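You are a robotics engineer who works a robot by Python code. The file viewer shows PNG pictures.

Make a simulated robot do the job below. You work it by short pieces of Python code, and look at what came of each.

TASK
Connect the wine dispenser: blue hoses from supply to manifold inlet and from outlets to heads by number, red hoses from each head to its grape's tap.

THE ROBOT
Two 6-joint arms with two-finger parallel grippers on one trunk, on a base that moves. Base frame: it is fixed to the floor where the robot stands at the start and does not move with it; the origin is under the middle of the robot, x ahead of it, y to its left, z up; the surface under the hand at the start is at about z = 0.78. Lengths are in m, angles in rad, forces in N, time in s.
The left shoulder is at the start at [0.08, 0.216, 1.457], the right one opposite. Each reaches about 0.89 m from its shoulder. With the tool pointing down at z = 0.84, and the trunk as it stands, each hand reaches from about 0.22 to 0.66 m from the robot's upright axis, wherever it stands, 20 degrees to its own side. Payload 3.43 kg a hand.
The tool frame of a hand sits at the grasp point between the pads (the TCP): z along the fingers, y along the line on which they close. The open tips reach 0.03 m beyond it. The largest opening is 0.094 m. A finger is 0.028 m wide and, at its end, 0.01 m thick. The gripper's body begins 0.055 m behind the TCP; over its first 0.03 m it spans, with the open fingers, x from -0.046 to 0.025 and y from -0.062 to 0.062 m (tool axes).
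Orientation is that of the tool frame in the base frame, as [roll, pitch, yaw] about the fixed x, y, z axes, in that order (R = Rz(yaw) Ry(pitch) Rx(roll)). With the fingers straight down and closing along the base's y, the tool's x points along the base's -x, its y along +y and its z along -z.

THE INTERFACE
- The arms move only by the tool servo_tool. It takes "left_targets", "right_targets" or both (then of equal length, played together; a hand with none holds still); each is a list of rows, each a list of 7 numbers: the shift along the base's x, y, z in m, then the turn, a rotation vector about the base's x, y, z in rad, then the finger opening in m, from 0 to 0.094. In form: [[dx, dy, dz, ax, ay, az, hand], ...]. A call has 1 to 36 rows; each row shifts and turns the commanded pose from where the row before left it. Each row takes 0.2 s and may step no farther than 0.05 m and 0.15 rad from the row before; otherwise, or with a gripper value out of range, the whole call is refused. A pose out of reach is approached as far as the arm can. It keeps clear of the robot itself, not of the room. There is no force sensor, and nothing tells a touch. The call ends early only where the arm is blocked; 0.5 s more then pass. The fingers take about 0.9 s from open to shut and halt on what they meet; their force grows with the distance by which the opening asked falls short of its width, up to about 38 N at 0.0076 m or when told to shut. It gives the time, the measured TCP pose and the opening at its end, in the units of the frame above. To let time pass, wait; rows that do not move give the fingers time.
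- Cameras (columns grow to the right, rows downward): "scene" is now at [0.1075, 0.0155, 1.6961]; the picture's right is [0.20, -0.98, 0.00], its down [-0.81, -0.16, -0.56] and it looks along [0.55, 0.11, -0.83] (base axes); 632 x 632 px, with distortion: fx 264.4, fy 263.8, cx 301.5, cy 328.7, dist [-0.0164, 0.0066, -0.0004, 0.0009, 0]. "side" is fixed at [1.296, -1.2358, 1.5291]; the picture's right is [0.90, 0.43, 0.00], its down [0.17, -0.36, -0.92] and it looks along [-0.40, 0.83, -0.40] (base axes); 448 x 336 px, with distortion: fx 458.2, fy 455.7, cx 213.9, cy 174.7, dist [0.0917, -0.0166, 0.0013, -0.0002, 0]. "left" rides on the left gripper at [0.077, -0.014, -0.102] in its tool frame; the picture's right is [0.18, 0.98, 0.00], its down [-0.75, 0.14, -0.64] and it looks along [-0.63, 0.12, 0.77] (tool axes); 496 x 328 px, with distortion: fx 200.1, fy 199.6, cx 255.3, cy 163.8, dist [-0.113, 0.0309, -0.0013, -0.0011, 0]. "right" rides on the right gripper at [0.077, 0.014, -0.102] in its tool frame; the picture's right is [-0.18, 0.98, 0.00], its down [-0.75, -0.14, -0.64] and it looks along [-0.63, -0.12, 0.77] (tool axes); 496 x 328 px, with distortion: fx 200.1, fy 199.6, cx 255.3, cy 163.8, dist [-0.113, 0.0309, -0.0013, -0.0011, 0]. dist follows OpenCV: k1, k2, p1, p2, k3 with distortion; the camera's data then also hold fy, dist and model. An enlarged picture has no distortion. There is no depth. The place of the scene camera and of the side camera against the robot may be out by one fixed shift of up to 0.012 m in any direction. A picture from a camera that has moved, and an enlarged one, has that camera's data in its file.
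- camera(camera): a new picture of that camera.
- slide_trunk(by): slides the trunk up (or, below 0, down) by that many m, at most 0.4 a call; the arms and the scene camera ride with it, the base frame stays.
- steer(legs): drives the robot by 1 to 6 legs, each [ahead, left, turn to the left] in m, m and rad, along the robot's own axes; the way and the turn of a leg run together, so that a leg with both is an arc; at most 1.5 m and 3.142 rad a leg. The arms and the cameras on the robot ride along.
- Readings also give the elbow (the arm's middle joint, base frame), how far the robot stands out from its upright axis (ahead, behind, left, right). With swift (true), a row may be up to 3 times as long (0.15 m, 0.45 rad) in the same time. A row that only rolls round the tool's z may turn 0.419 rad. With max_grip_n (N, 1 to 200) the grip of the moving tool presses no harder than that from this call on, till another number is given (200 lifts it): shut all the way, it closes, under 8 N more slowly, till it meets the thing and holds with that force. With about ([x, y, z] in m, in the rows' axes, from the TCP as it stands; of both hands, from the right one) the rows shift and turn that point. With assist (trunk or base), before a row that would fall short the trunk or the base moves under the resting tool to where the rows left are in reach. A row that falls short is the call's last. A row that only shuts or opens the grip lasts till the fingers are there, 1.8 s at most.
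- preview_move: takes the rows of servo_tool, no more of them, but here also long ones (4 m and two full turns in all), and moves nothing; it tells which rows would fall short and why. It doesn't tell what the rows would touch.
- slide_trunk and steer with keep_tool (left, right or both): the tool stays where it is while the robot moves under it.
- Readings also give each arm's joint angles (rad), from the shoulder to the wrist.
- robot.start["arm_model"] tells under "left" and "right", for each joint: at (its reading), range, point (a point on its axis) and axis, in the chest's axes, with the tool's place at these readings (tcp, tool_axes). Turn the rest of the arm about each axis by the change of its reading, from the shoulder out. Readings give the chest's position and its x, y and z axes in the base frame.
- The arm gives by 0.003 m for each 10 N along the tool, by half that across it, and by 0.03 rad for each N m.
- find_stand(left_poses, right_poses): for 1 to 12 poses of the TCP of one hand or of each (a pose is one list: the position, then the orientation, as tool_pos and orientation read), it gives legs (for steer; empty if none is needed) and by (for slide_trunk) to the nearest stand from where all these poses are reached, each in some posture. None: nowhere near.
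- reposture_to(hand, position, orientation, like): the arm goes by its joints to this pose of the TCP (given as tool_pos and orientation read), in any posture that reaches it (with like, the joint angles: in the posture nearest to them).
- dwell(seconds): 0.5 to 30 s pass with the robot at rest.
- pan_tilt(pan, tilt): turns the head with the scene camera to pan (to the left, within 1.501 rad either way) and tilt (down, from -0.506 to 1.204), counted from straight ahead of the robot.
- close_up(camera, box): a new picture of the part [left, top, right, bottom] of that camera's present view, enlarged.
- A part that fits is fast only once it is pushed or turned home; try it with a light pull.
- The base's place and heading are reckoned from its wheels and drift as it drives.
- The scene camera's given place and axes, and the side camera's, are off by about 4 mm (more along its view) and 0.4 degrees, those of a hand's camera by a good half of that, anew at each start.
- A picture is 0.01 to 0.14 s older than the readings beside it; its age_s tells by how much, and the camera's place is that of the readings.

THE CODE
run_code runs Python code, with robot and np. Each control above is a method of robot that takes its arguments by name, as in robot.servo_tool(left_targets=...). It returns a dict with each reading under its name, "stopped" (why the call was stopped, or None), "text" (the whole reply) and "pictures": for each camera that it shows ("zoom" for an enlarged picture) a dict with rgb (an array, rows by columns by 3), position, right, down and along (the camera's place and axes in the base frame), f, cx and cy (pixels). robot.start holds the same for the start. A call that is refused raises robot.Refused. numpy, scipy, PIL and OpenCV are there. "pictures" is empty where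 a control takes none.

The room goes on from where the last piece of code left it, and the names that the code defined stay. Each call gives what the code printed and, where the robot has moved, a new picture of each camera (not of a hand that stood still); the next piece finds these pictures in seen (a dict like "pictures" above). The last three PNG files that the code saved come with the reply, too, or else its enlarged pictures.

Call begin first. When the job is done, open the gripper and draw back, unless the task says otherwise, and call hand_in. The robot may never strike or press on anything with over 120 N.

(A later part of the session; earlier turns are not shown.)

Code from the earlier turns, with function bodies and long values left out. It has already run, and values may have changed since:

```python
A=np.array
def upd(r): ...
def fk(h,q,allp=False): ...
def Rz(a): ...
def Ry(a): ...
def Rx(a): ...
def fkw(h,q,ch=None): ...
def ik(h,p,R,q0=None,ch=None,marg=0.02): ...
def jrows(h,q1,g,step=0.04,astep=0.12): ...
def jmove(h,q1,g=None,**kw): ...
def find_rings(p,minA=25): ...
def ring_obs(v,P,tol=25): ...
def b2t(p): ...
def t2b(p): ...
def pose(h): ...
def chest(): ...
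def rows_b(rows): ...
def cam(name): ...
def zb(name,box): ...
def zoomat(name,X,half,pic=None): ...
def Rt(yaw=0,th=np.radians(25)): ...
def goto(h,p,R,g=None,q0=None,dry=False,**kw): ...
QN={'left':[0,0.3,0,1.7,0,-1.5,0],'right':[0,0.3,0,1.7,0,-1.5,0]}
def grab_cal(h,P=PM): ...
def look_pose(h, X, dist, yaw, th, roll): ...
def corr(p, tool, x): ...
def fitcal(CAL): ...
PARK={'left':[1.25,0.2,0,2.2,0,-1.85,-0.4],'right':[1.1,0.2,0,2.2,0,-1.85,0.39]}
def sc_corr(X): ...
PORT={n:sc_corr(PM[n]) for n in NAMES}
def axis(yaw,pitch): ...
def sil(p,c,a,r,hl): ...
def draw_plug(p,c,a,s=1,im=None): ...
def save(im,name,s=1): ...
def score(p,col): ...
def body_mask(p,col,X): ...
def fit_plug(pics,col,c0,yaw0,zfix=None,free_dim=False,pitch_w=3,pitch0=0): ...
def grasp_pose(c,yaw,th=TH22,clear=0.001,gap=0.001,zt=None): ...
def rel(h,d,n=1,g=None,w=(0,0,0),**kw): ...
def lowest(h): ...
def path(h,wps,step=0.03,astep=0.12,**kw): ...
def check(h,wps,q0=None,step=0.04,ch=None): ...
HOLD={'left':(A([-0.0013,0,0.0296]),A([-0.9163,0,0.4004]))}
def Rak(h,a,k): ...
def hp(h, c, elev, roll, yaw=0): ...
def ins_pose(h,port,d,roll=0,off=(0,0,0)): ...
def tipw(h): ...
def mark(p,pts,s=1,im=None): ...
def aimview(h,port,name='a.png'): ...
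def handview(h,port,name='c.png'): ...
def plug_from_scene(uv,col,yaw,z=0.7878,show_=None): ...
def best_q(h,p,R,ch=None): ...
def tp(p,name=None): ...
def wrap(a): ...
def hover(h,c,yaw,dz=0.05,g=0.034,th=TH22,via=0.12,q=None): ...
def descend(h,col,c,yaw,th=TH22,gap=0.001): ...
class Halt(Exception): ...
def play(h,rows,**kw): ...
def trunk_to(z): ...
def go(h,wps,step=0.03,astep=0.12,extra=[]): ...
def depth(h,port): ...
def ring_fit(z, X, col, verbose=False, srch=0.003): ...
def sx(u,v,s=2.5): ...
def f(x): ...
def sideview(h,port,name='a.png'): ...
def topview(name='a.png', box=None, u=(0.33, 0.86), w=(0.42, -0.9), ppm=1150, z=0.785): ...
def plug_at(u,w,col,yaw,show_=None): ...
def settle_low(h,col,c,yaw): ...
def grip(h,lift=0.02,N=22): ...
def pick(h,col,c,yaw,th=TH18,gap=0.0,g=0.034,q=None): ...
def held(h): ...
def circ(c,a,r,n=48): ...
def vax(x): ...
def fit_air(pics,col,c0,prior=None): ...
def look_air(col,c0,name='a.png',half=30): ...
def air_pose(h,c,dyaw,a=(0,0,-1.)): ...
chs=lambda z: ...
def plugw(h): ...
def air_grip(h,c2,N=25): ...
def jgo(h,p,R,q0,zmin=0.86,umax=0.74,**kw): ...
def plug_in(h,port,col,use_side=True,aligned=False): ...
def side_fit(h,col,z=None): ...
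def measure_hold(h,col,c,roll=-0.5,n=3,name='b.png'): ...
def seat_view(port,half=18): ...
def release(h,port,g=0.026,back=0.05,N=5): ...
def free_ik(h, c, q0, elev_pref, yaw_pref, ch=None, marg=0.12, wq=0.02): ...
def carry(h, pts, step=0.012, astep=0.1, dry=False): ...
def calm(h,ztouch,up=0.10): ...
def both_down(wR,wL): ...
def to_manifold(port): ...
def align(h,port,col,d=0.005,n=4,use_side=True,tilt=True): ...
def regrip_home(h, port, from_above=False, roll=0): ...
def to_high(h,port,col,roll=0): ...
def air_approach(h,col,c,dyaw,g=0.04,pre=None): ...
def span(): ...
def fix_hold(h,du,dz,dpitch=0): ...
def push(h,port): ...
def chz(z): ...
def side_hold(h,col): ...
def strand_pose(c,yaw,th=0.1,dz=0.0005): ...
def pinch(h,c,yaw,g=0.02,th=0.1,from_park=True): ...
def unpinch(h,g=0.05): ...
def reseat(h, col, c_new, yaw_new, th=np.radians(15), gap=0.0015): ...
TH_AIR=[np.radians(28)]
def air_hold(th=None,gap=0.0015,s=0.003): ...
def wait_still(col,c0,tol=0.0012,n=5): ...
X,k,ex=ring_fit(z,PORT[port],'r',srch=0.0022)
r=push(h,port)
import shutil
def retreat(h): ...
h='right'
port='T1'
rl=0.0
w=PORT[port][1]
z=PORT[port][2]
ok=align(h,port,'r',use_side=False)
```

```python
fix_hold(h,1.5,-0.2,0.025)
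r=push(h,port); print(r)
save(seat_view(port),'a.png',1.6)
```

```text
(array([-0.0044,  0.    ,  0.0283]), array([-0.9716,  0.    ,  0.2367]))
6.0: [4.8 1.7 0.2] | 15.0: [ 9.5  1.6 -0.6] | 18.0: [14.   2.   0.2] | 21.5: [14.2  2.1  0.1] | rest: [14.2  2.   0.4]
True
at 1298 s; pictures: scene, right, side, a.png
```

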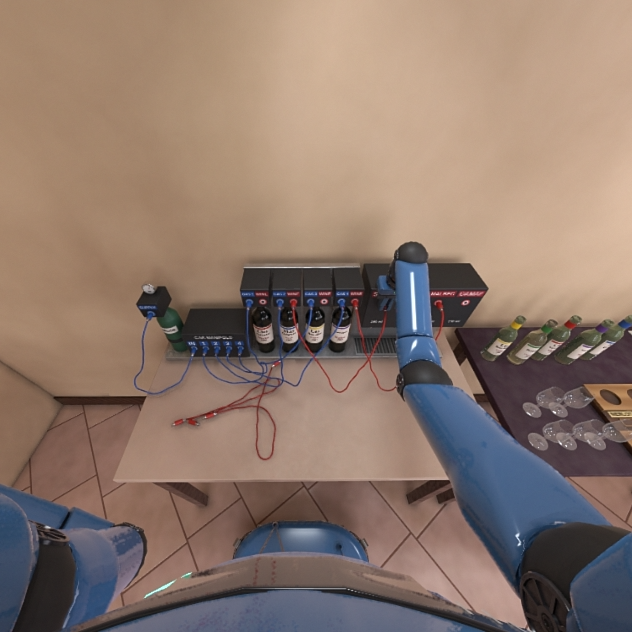

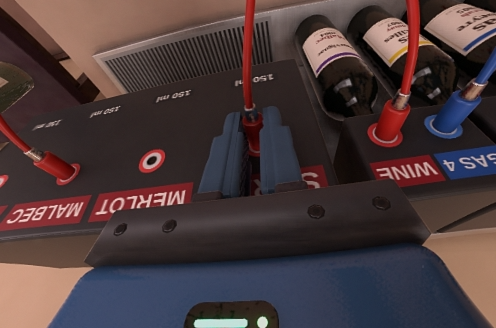

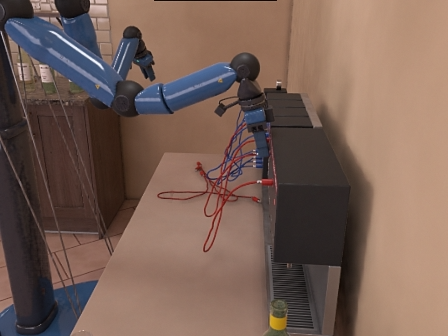

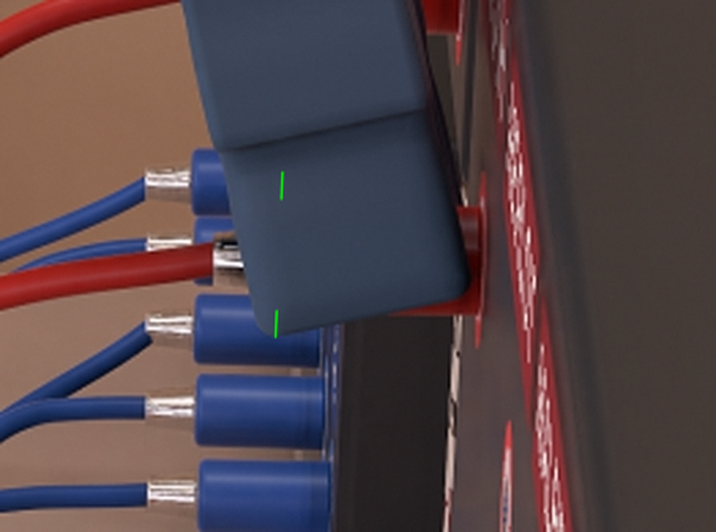

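```python
release(h,port)
retreat('right')
pl=topview('b.png',u=(0.36,0.84),w=(0.34,-0.26),ppm=2300,z=0.783)
save(zb('side',[150,140,270,230])['rgb'],'c.png',2)
```

```text
light pull [14.1  2.   0.9] 0.0145
[ 0.3408 -0.8283  1.1367] [ 0.6484 -0.5196  1.199 ]
plan: u=0.84-y/2300, w=0.34-x/2300
at 1307 s; pictures: scene, right, side, a.png, b.png, c.png
```

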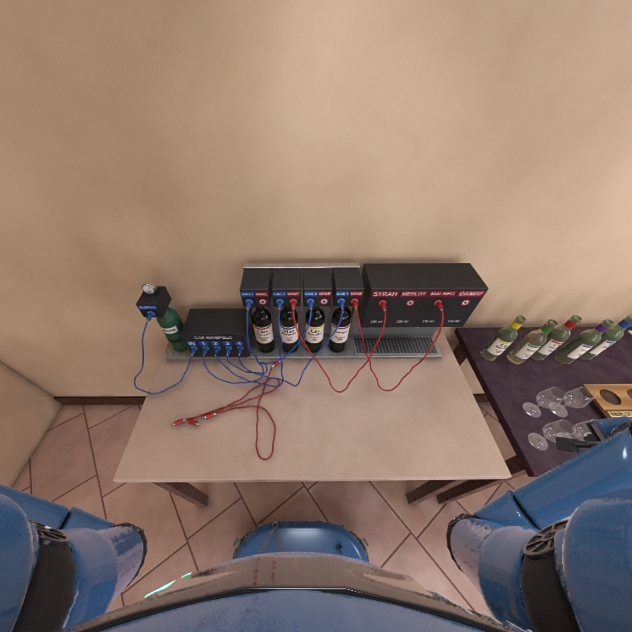

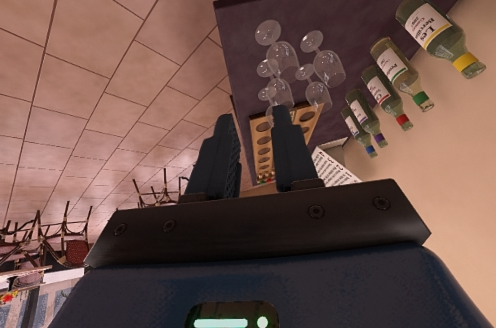

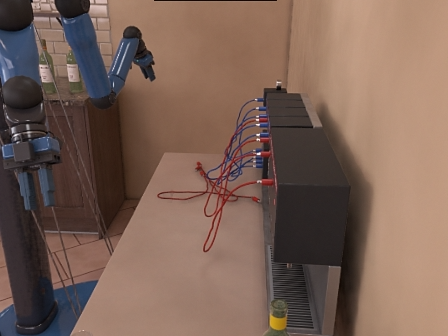

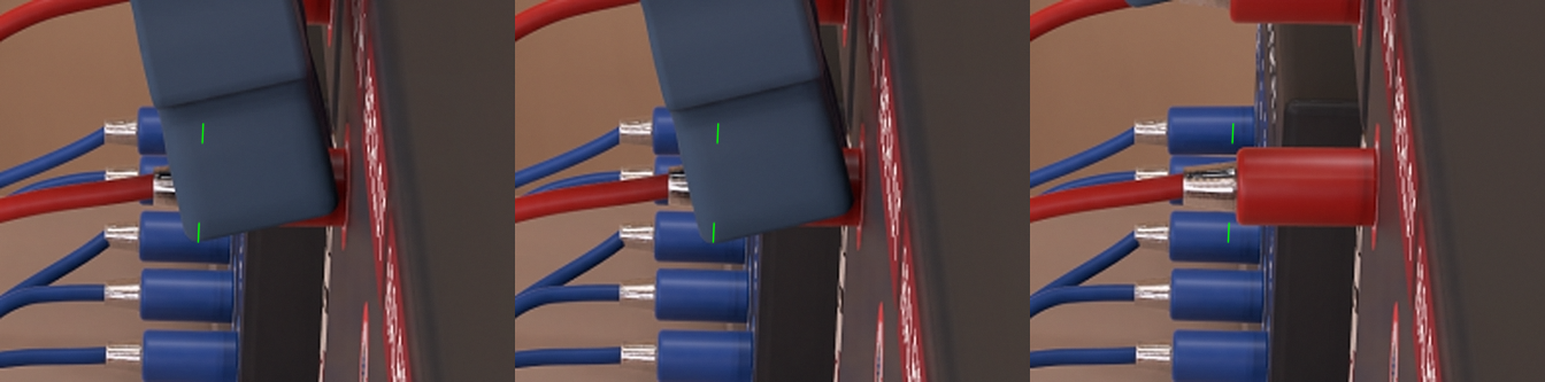

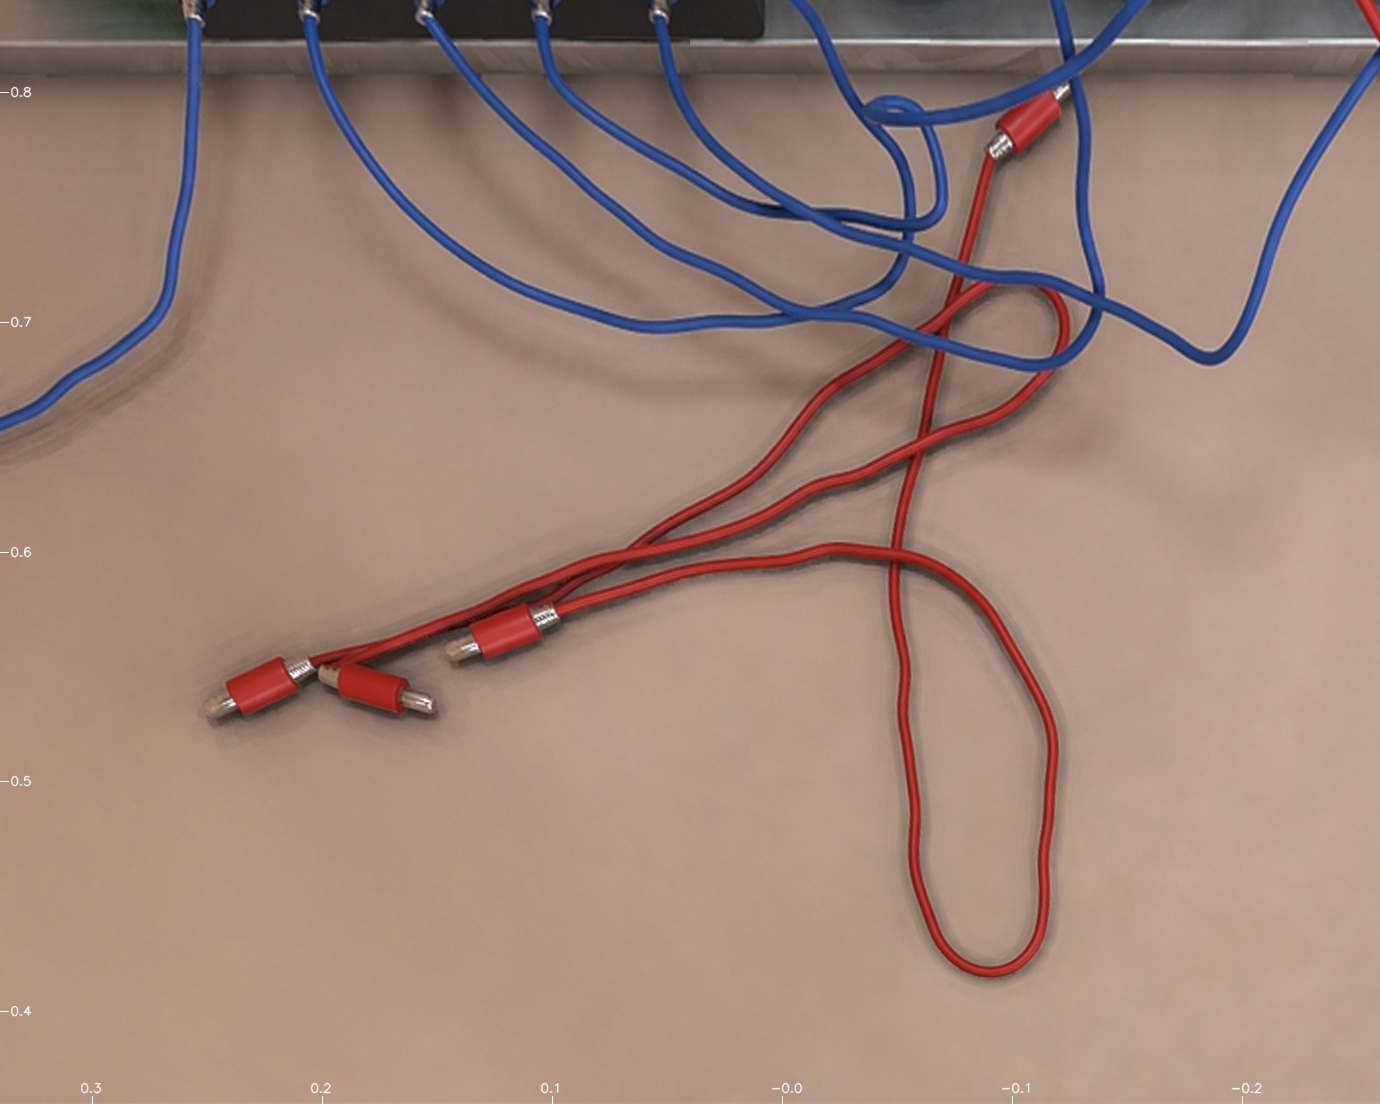

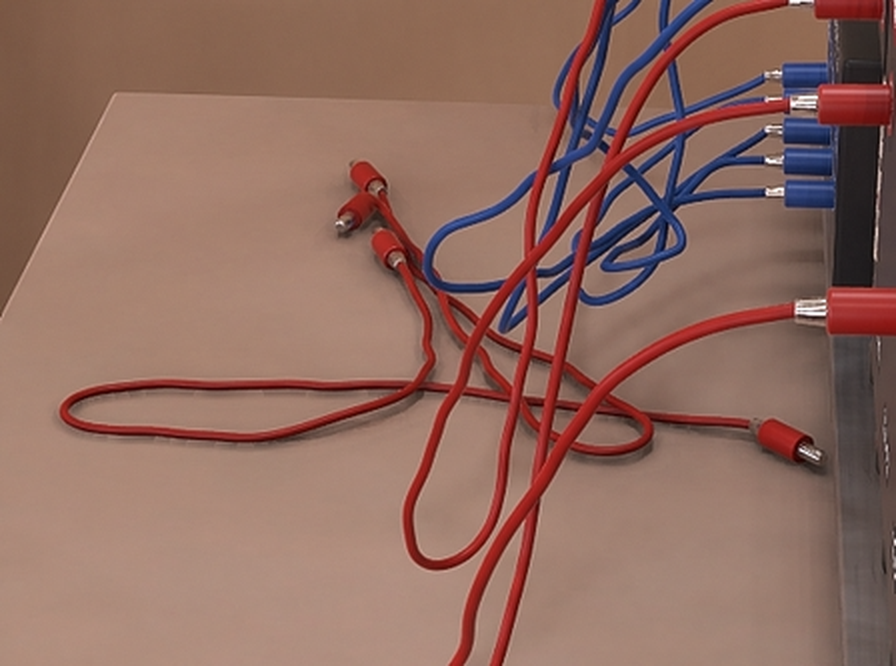

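```python
c1,y1=plug_at(*pl(263,687)[:2],'r',2.0)
h='left'; th=np.radians(15)
trunk_to(1.40)
print([q.round(2) for q in best_q(h,*grasp_pose(c1,y1,th))])
x=pick(h,'r',c1,y1,th=th,gap=0.0015,g=0.028)
p,R=pose(h); z=zoomat(h,plugw(h),55); save(draw_plug(z,plugw(h),R@HOLD[h][1]),'b.png',1.5)
```

```text
scene fit [ 0.5397  0.2234  0.7878  2.0143 -0.001 ] 0.16
[array([ 0.36,  0.29,  0.  ,  1.23, -0.26, -1.55,  1.68])]
hover fit [0.5419 0.2208 0.7872 2.013  0.0359] 0.14
low fit [0.5418 0.2214 0.7872 2.0083 0.0347] 0.13 in tool [-0.0028 -0.0003  0.0287] [-0.9656 -0.0126  0.2599] lowest 0.7816
in tool [-0.004 -0.001  0.028] [-0.9654 -0.0226  0.2598] lowest 0.7806
at 1315 s; pictures: scene, right, left, side, a.png, b.png
```

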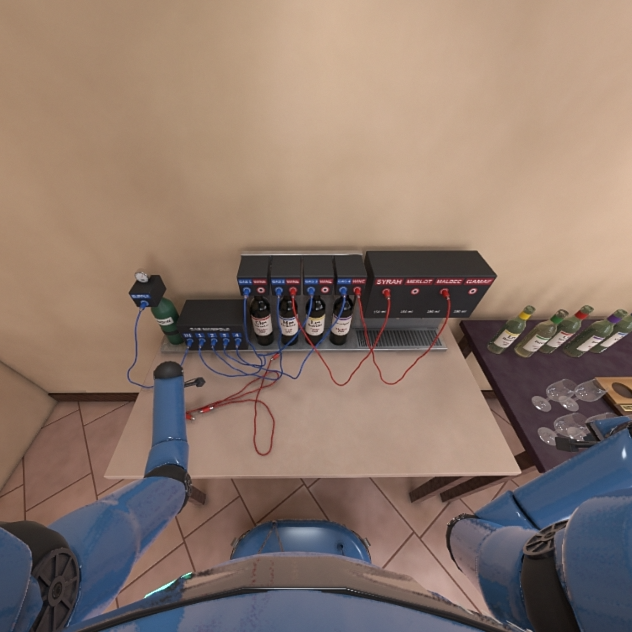

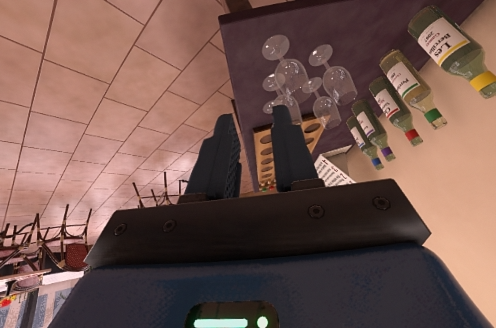

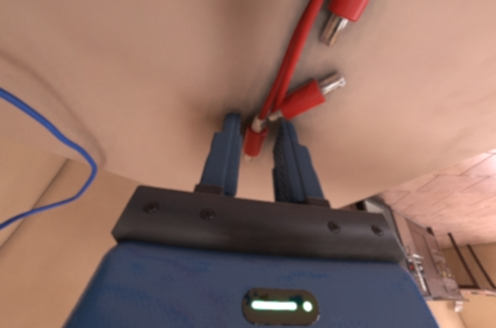

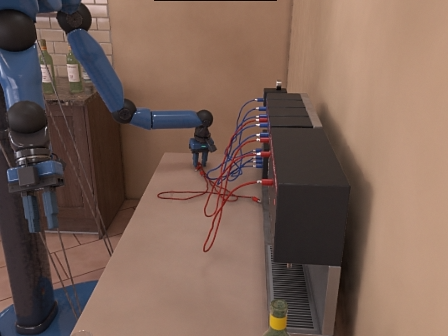

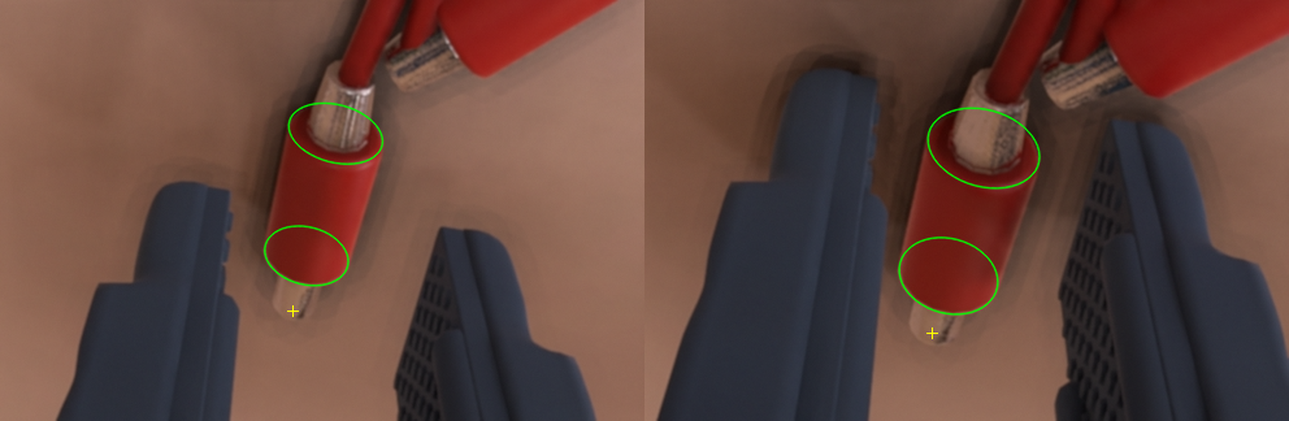

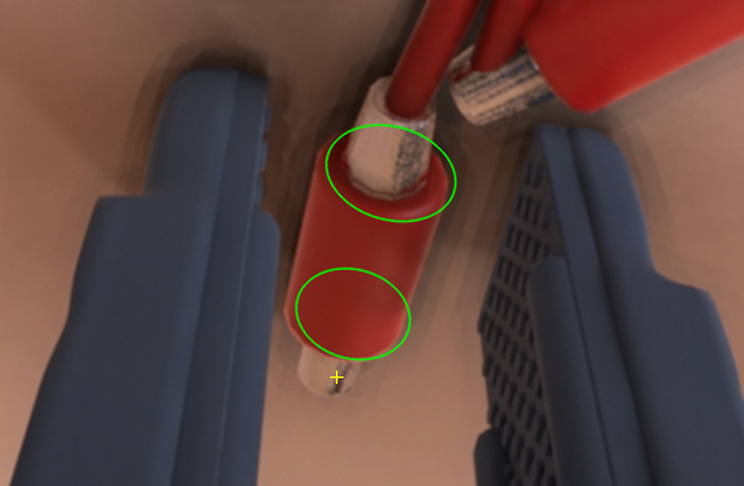

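```python
grip(h,N=25)
carry(h,[([0.51,0.25,0.87],0.05,1.8),([0.50,0.24,0.97],0.2,1.0),([0.53,0.21,1.10],0.45,0.35)],step=0.015)
save(zb('side',[150,120,270,210])['rgb'],'c.png',2)
```

```text
width 0.0134 0.0134
carry end q [ 0.54  0.07  0.    2.43  0.12 -1.79 -0.11] elev 0.45 yaw 0.35
at 1323 s; pictures: scene, left, side, b.png, c.png
```

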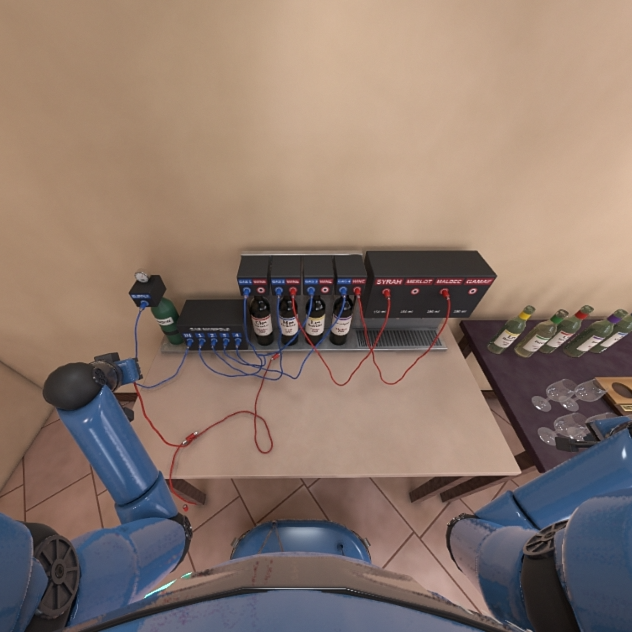

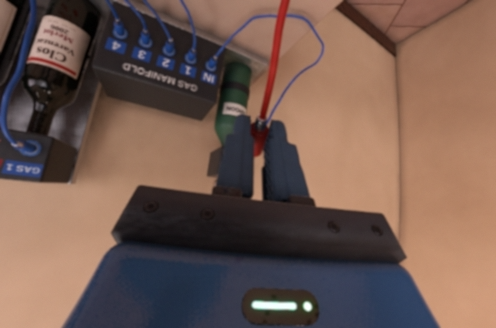

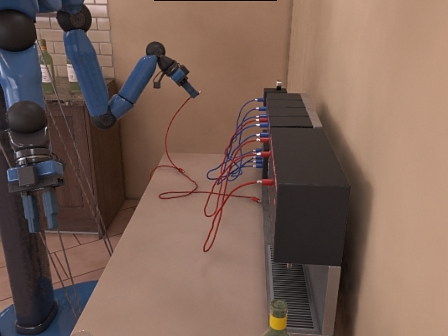

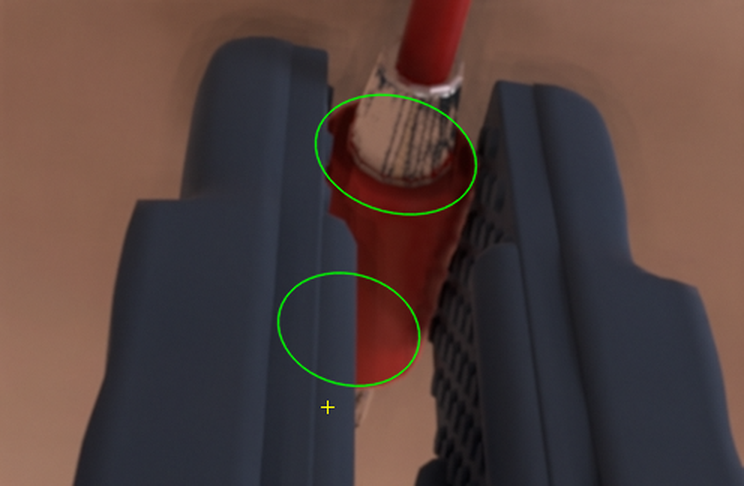

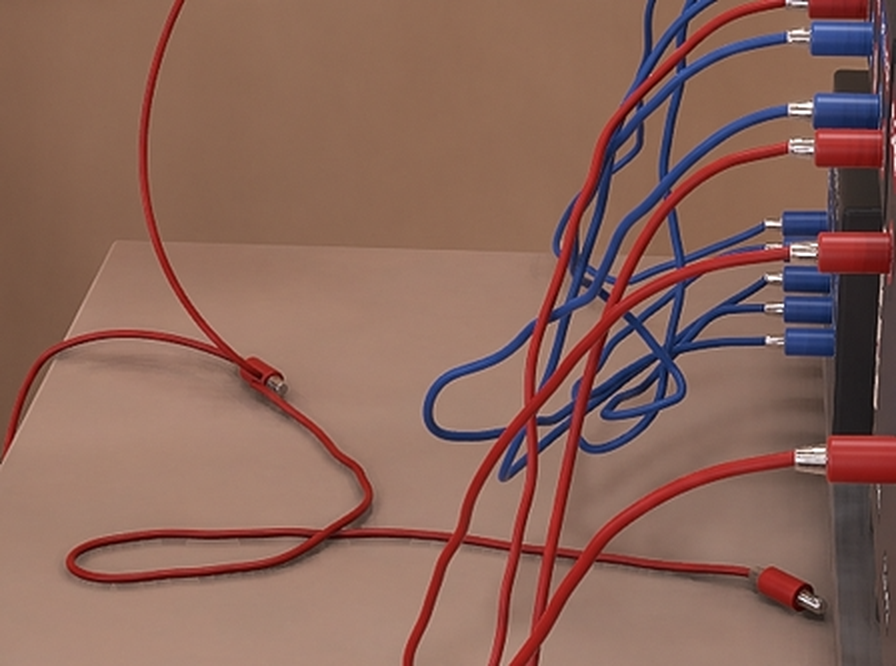

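```python
a=zb('scene',[160,405,225,470])['rgb']; b=zb('side',[165,158,200,184])['rgb']
save(a,'a.png',1.4); save(b,'b.png',2)
save(zb('scene',[110,360,290,540])['rgb'],'c.png',1.4)
```

```text
at 1327 s; pictures: a.png, b.png, c.png
```

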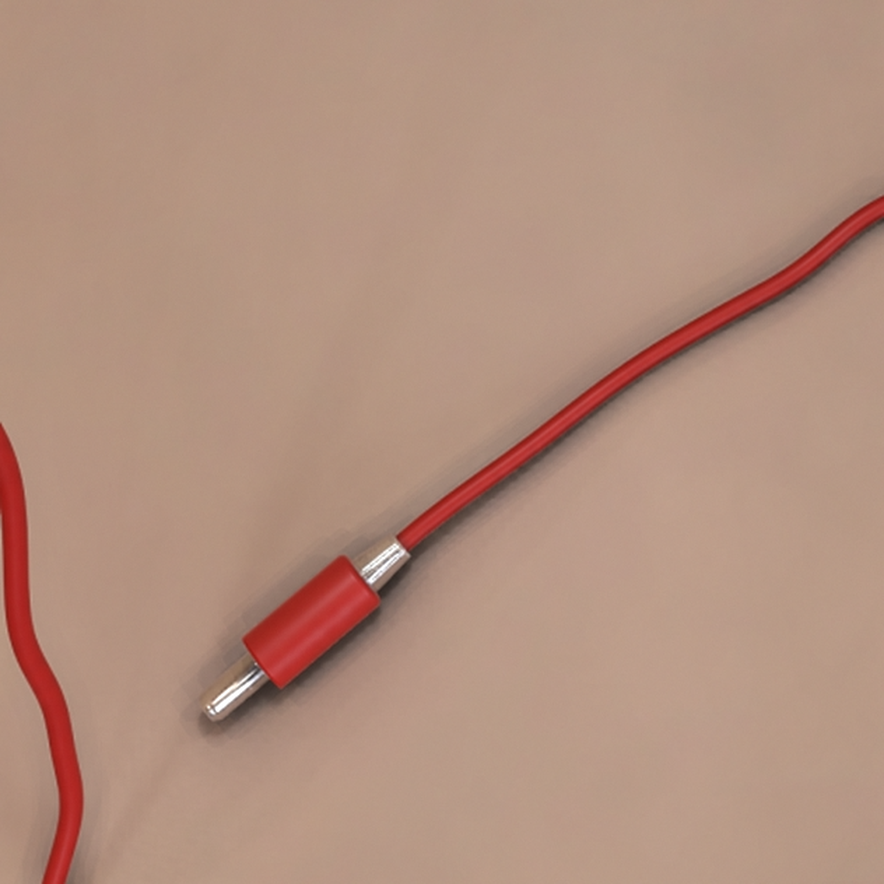

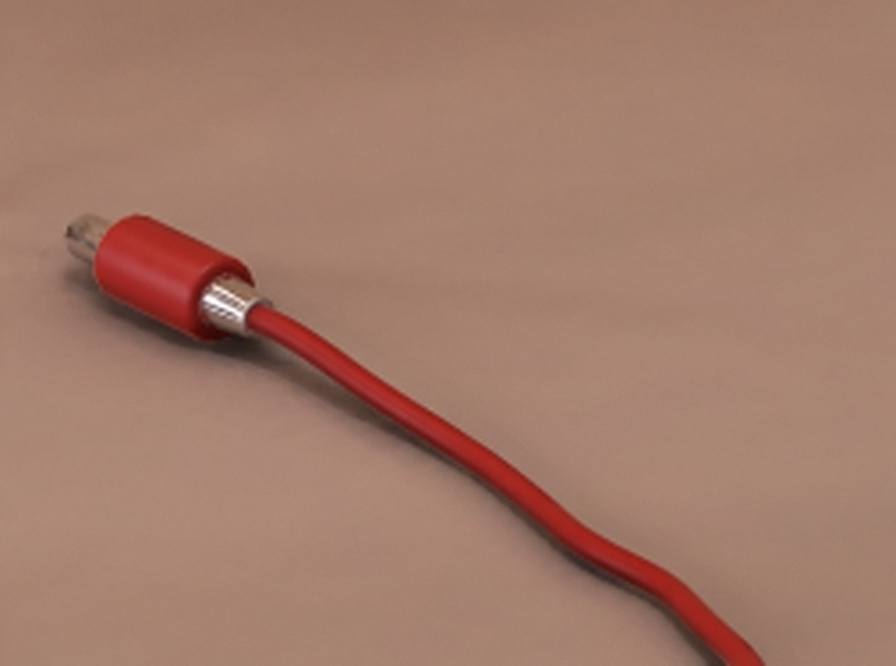

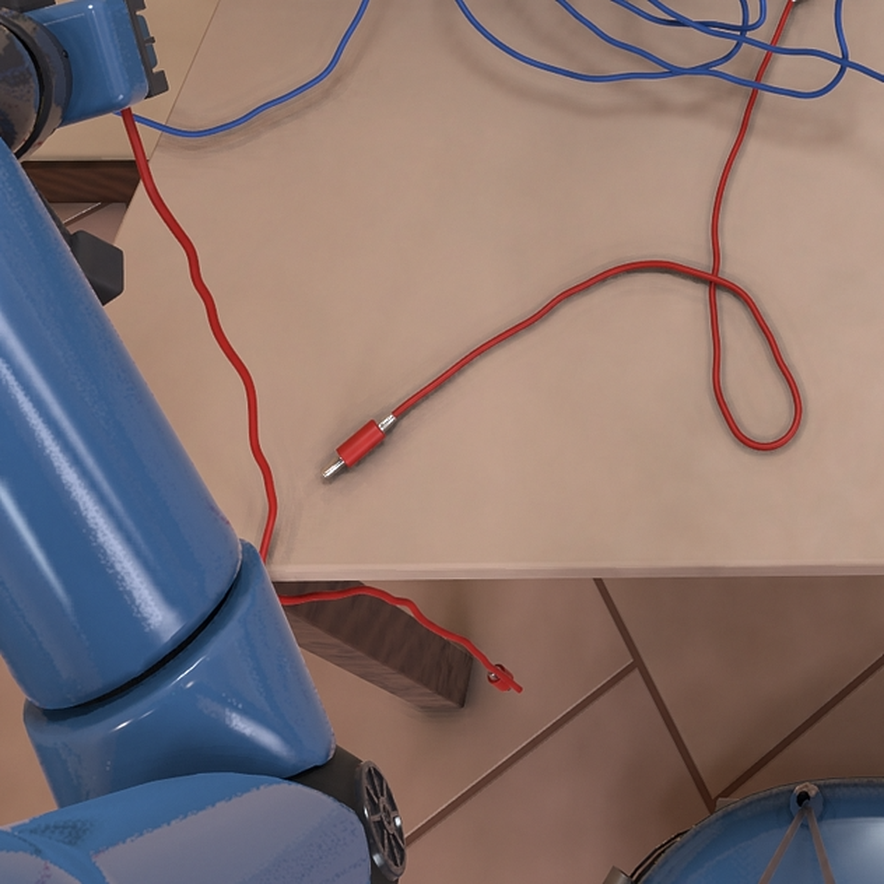

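```python
upd(robot.dwell(seconds=3))
trunk_to(1.46)
carry(h,[([0.53,0.23,1.30],0.85,0.5),([0.52,0.24,1.45],1.15,0.6)],step=0.015)
carry(h,[([0.51,0.24,1.575],1.3,0.6)],step=0.007)
upd(robot.dwell(seconds=1.5))
save(zb('side',[130,110,250,200])['rgb'],'c.png',1.6)
```

```text
carry end q [ 1.02  0.68  0.    2.45  1.13 -1.89  0.04] elev 0.98 yaw -0.03
carry end q [ 1.03  1.    0.    2.45  1.08 -1.89  0.28] elev 1.14 yaw 0.03
at 1346 s; pictures: scene, right, left, side, c.png
```

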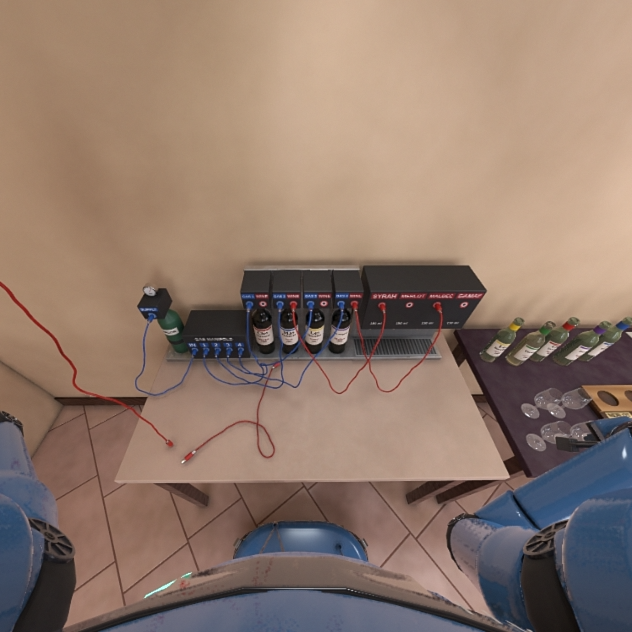

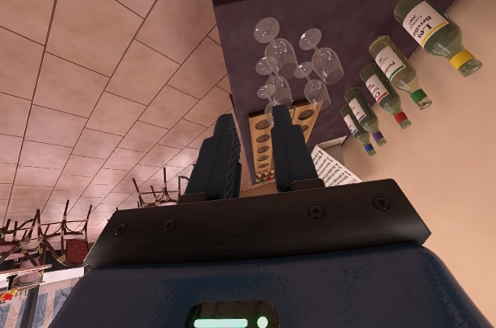

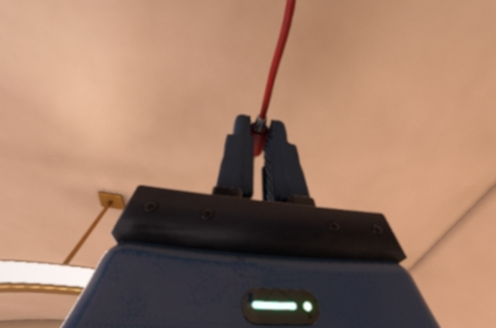

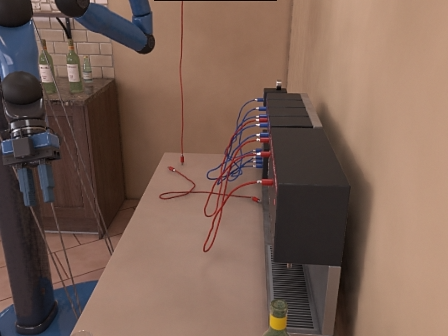

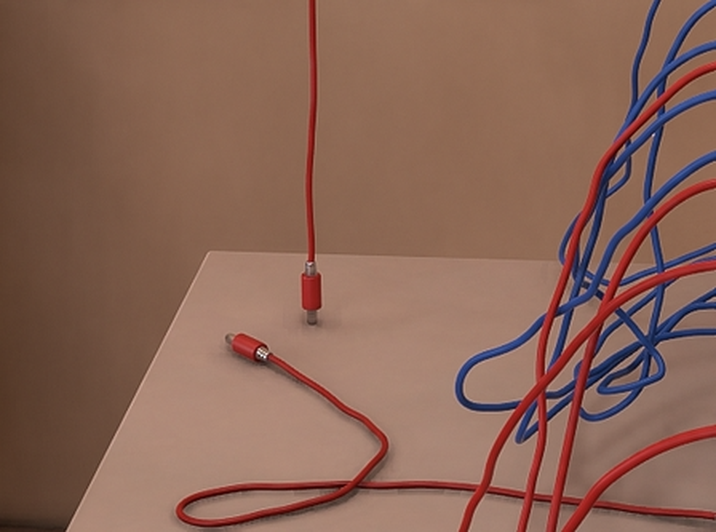

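```python
carry(h,[([0.52,0.22,1.64],1.3,0.3),([0.545,0.05,1.64],1.3,-0.2),([0.555,-0.12,1.64],1.3,-0.55),([0.56,-0.25,1.64],1.3,-0.65)],step=0.012)
upd(robot.dwell(seconds=1))
calm(h,0.781+0.775,0.10)
pw=plugw(h); c=wait_still('r',pw-A([0.01,-0.005,0.775]))
```

```text
carry end q [-0.46  1.07  0.    2.41  0.21 -1.89  0.07] elev 1.33 yaw -0.66
hanging [ 0.5456 -0.25    0.8786] [ 0.0185 -0.0064 -0.9998] 2.28
hanging [ 0.5454 -0.25    0.8787] [ 0.0181 -0.0078 -0.9998] 2.26
at 1372 s; pictures: scene, left, side, b.png, a.png
```

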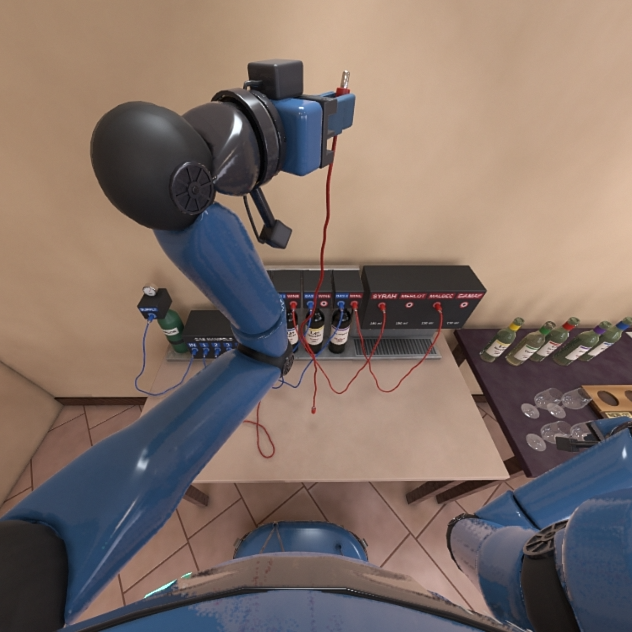

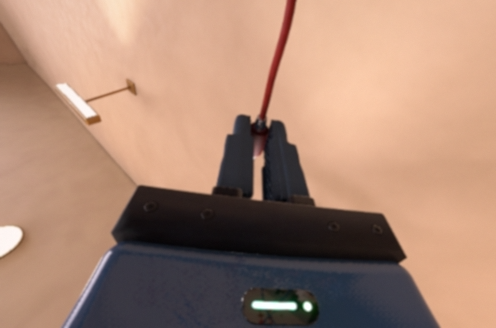

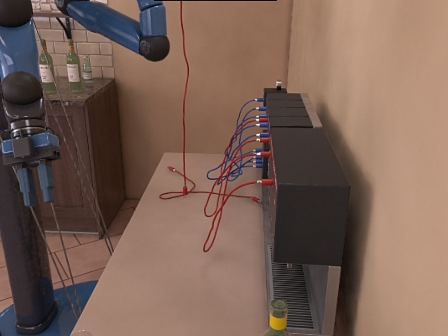

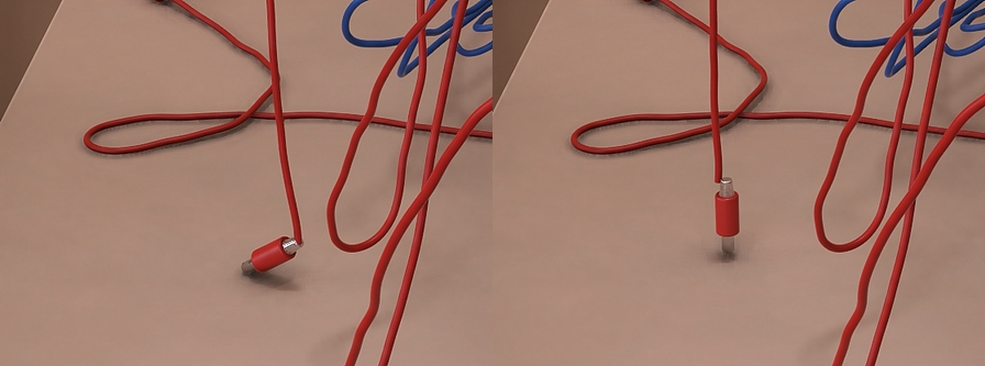

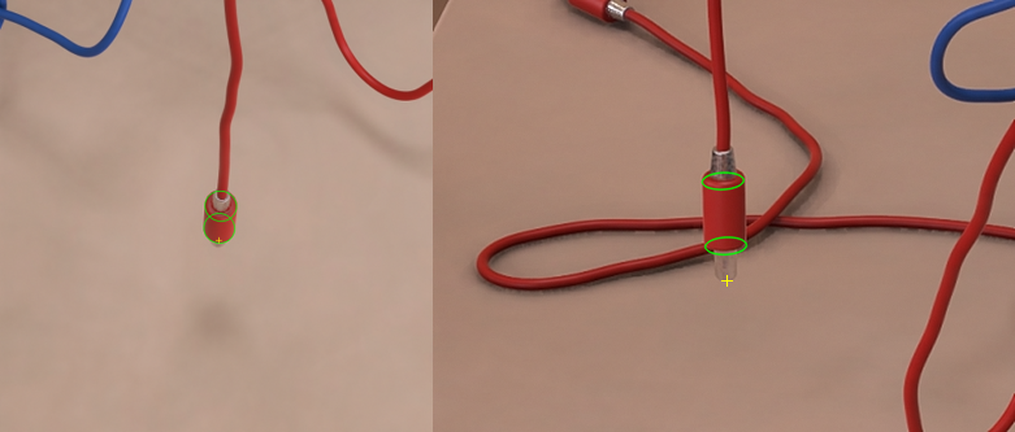

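```python
TH_AIR[0]=np.radians(28); HOLD['right']=air_hold(); c=c+[-0.0003,0,0.0006]
for dy in(0.9,1.0,1.15):
    print(dy,[q.round(2) for q in best_q('right',*air_pose('right',c,dy))])
c2,e=air_approach('right','r',c,1.0,pre=([0.45,-0.45,0.99],1.1,[0.47,-0.38,0.97]))
```

```text
0.9 [array([-0.06, -0.15,  0.  ,  1.5 ,  1.11, -0.84,  1.72])]
1.0 [array([-0.02, -0.11,  0.  ,  1.46,  1.12, -0.96,  1.64])]
1.15 [array([ 0.03, -0.03,  0.  ,  1.38,  1.13, -1.13,  1.55]), array([ 0.03, -0.03,  0.  ,  1.38, -2.01,  1.13, -1.59])]
path z 0.99 u 0.462 w -0.829 -0.45 [-0.02 -0.11  0.    1.46  1.12 -0.96  1.64]
hand fit [ 0.5452 -0.2492  0.8817] [0.0413 0.8521 2.3876] 0.09
in tool [-0.0049  0.0006  0.0235] wanted [-0.0057  0.      0.0222] 0.09
at 1380 s; pictures: scene, right, side, a.png
```

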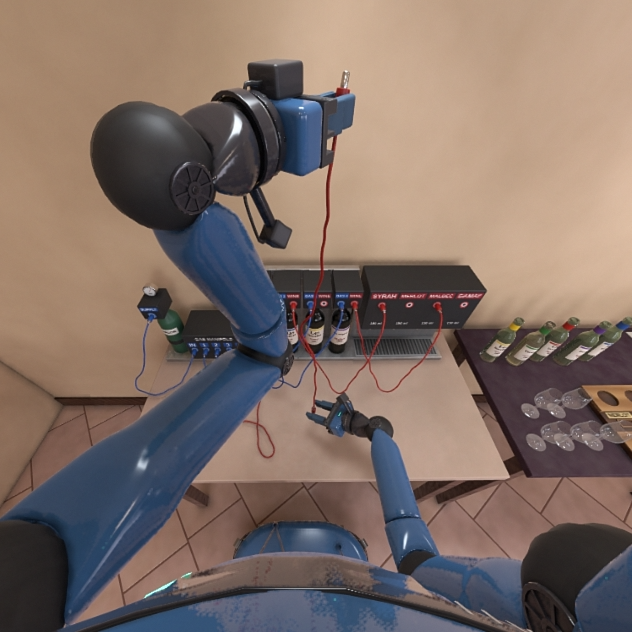

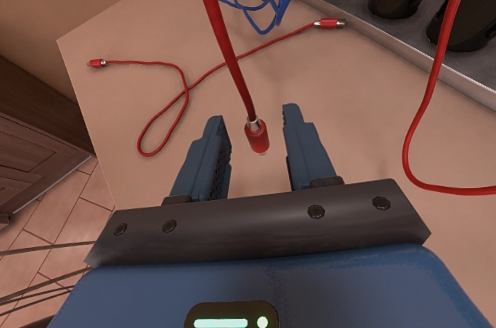

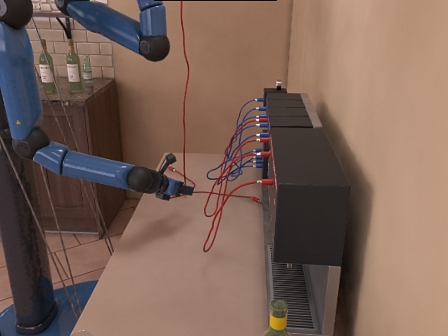

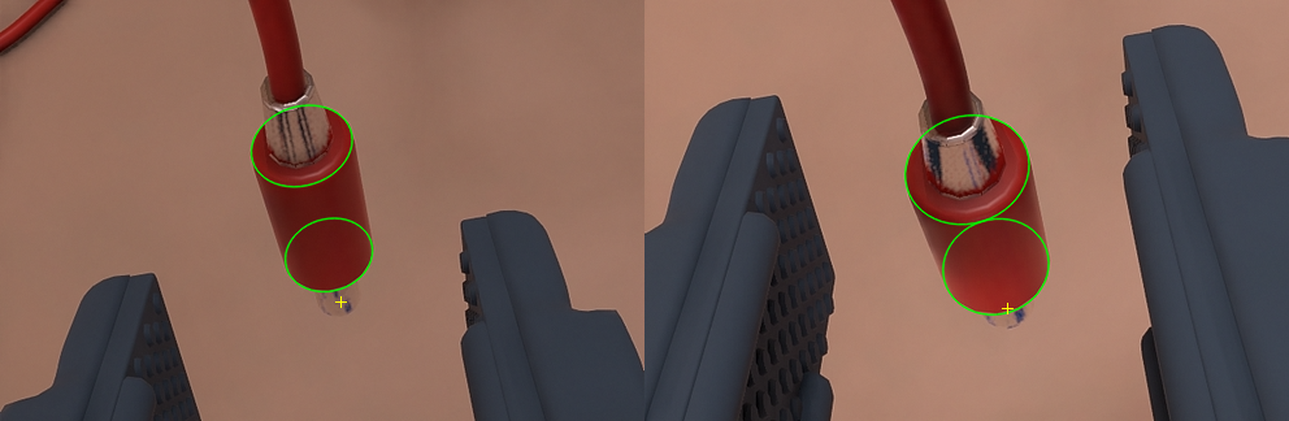

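```python
air_grip('right',c2)
carry('left',[([0.59,-0.23,1.50],1.1,-0.55)],step=0.02); span()
go('right',[air_pose('right',[0.52,-0.31,0.97],1.1)],step=0.02); held('right'); span()
carry('left',[([0.62,-0.18,1.36],0.8,-0.35),([0.63,-0.15,1.22],0.55,-0.2)],step=0.02); span()
go('right',[air_pose('right',[0.50,-0.40,1.02],1.2)],step=0.02); held('right'); span()
jgo('right',*hp('right',[0.59,-0.55,1.14],0.2,0,0),QN['right'],step=0.025); held('right'); span()
go('right',[hp('right',[0.62,-0.64,1.17],0.2,0,-0.1)],step=0.025); span()
trunk_to(1.42)
h='left'; port='W3'; rl=-0.2; w=PORT[port][1]; z=PORT[port][2]
go(h,[hp(h,[0.70,w+0.02,z+0.03],0.2,rl,-0.05),ins_pose(h,port,0.03,rl,off=(0,0,0.005)),ins_pose(h,port,0.007,rl)],step=0.02,extra=[ins_pose(h,port,-0.03,rl)]); held(h); span()
print(depth(h,port))
sideview(h,port,'b.png'); handview(h,port,'a.png');
```

```text
width 0.0132
carry end q [-0.32  0.79  0.    2.45  0.39 -1.89  0.05] elev 1.08 yaw -0.69
span 0.62
span 0.541
carry end q [-0.37  0.31  0.    2.28 -0.13 -1.78  0.1 ] elev 0.55 yaw -0.2
span 0.317
span 0.346
span 0.408
span 0.494
span 0.386
[-7.3485 -1.7209 -1.1097]
side px/mm 12.61
at 1404 s; pictures: scene, right, left, side, b.png, a.png
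```

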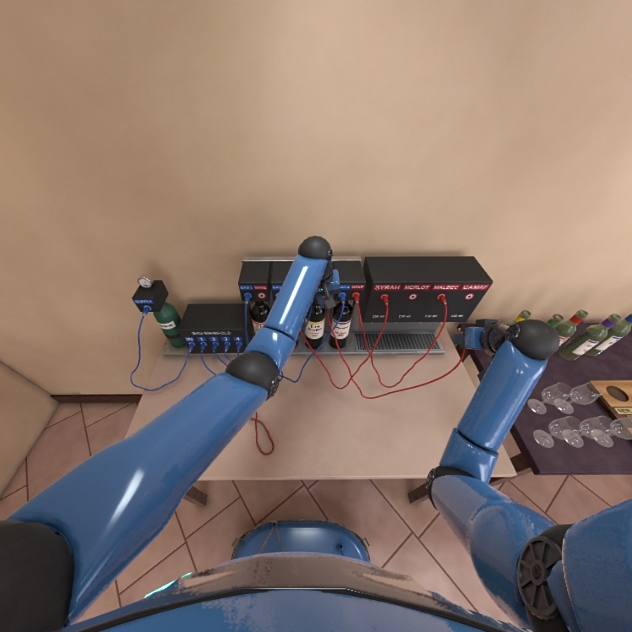

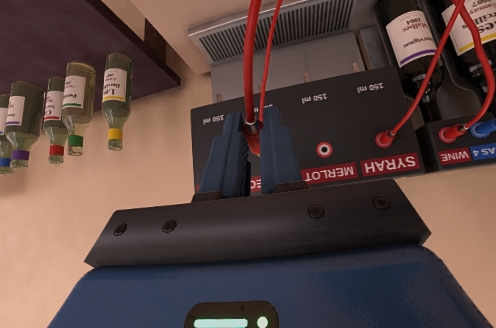

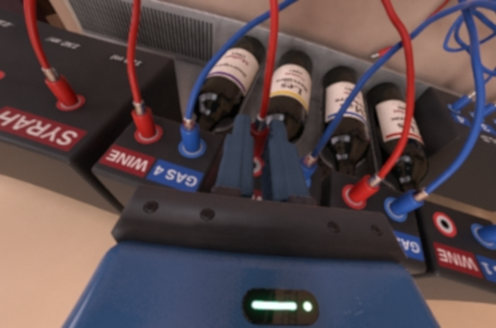

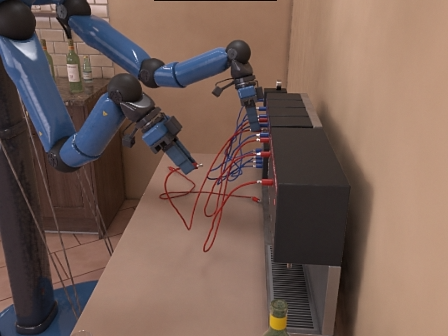

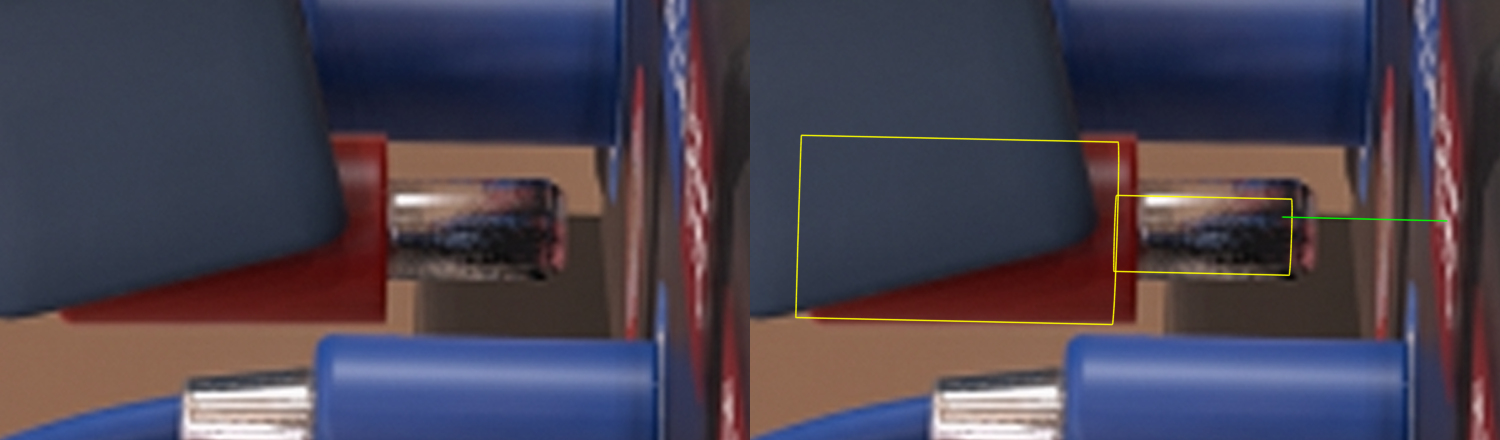

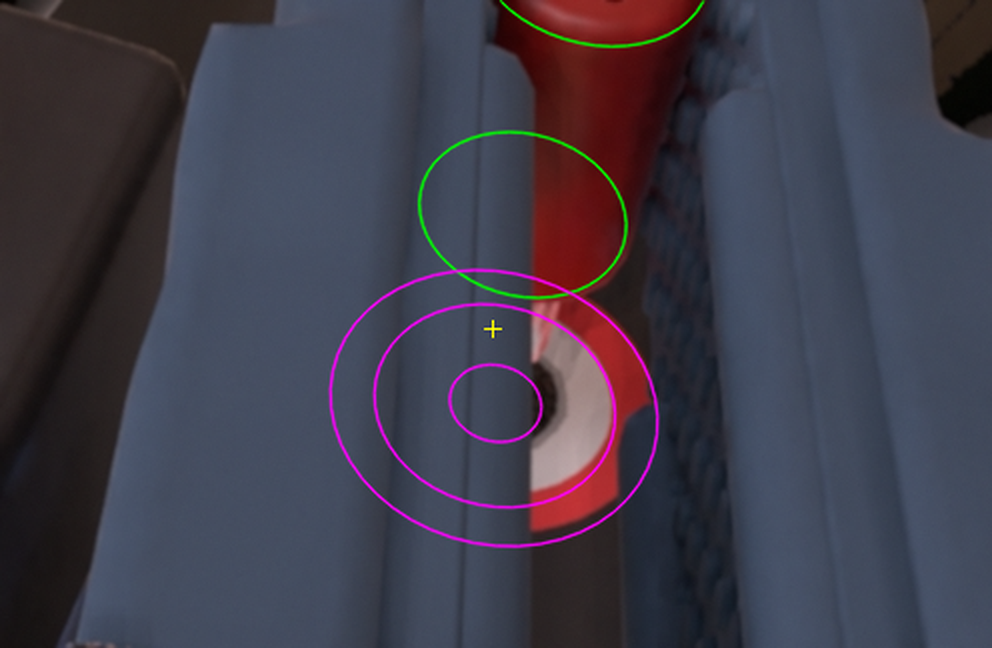

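```python
_ring_fit0=ring_fit if 'ring_fit0' not in globals() and '_ring_fit0' not in globals() else _ring_fit0
def ring_fit(z,X,col,verbose=False,srch=0.003):
    best=(None,0,None)
    for dy,s_ in((0,0.003),(0.001,0.0022),(0.002,0.0018),(0,0.0018)):
        r=_ring_fit0(z,A(X,float)+[0,dy,0],col,srch=s_)
        if r[0] is not None and np.linalg.norm(r[0]-X)<0.005 and r[1]>best[1]: best=r
    return best
fix_hold(h,1.5,0.3,0.02)
ok=align(h,port,'r',use_side=False); print(ok)
sideview(h,port,'b.png'); handview(h,port,'a.png');
```

```text
(array([-0.0055,  0.    ,  0.0281]), array([-0.9705,  0.    ,  0.2409]))
align 0 move [ 0.85  1.61 -0.4 ] ring [ 0.04 -0.72] 48 tilt [0.023 0.001] hold [-0.0055  0.      0.0281] 
align 1 move [ 1.29 -0.09 -0.95] ring [ 2.17 -0.03] 34 tilt [0.024 0.001] hold [-0.0055  0.      0.0281] 
align 2 move [-0.07  0.24  0.52] ring [ 0.47 -0.85] 42 tilt [0.024 0.001] hold [-0.0055  0.      0.0281] 
align 3 move [-0.59  0.02  0.24] ring [ 1.87 -2.13] 35 tilt [0.024 0.001] hold [-0.0055  0.      0.0281] 
True
side px/mm 12.58
at 1406 s; pictures: scene, side, b.png, a.png
```

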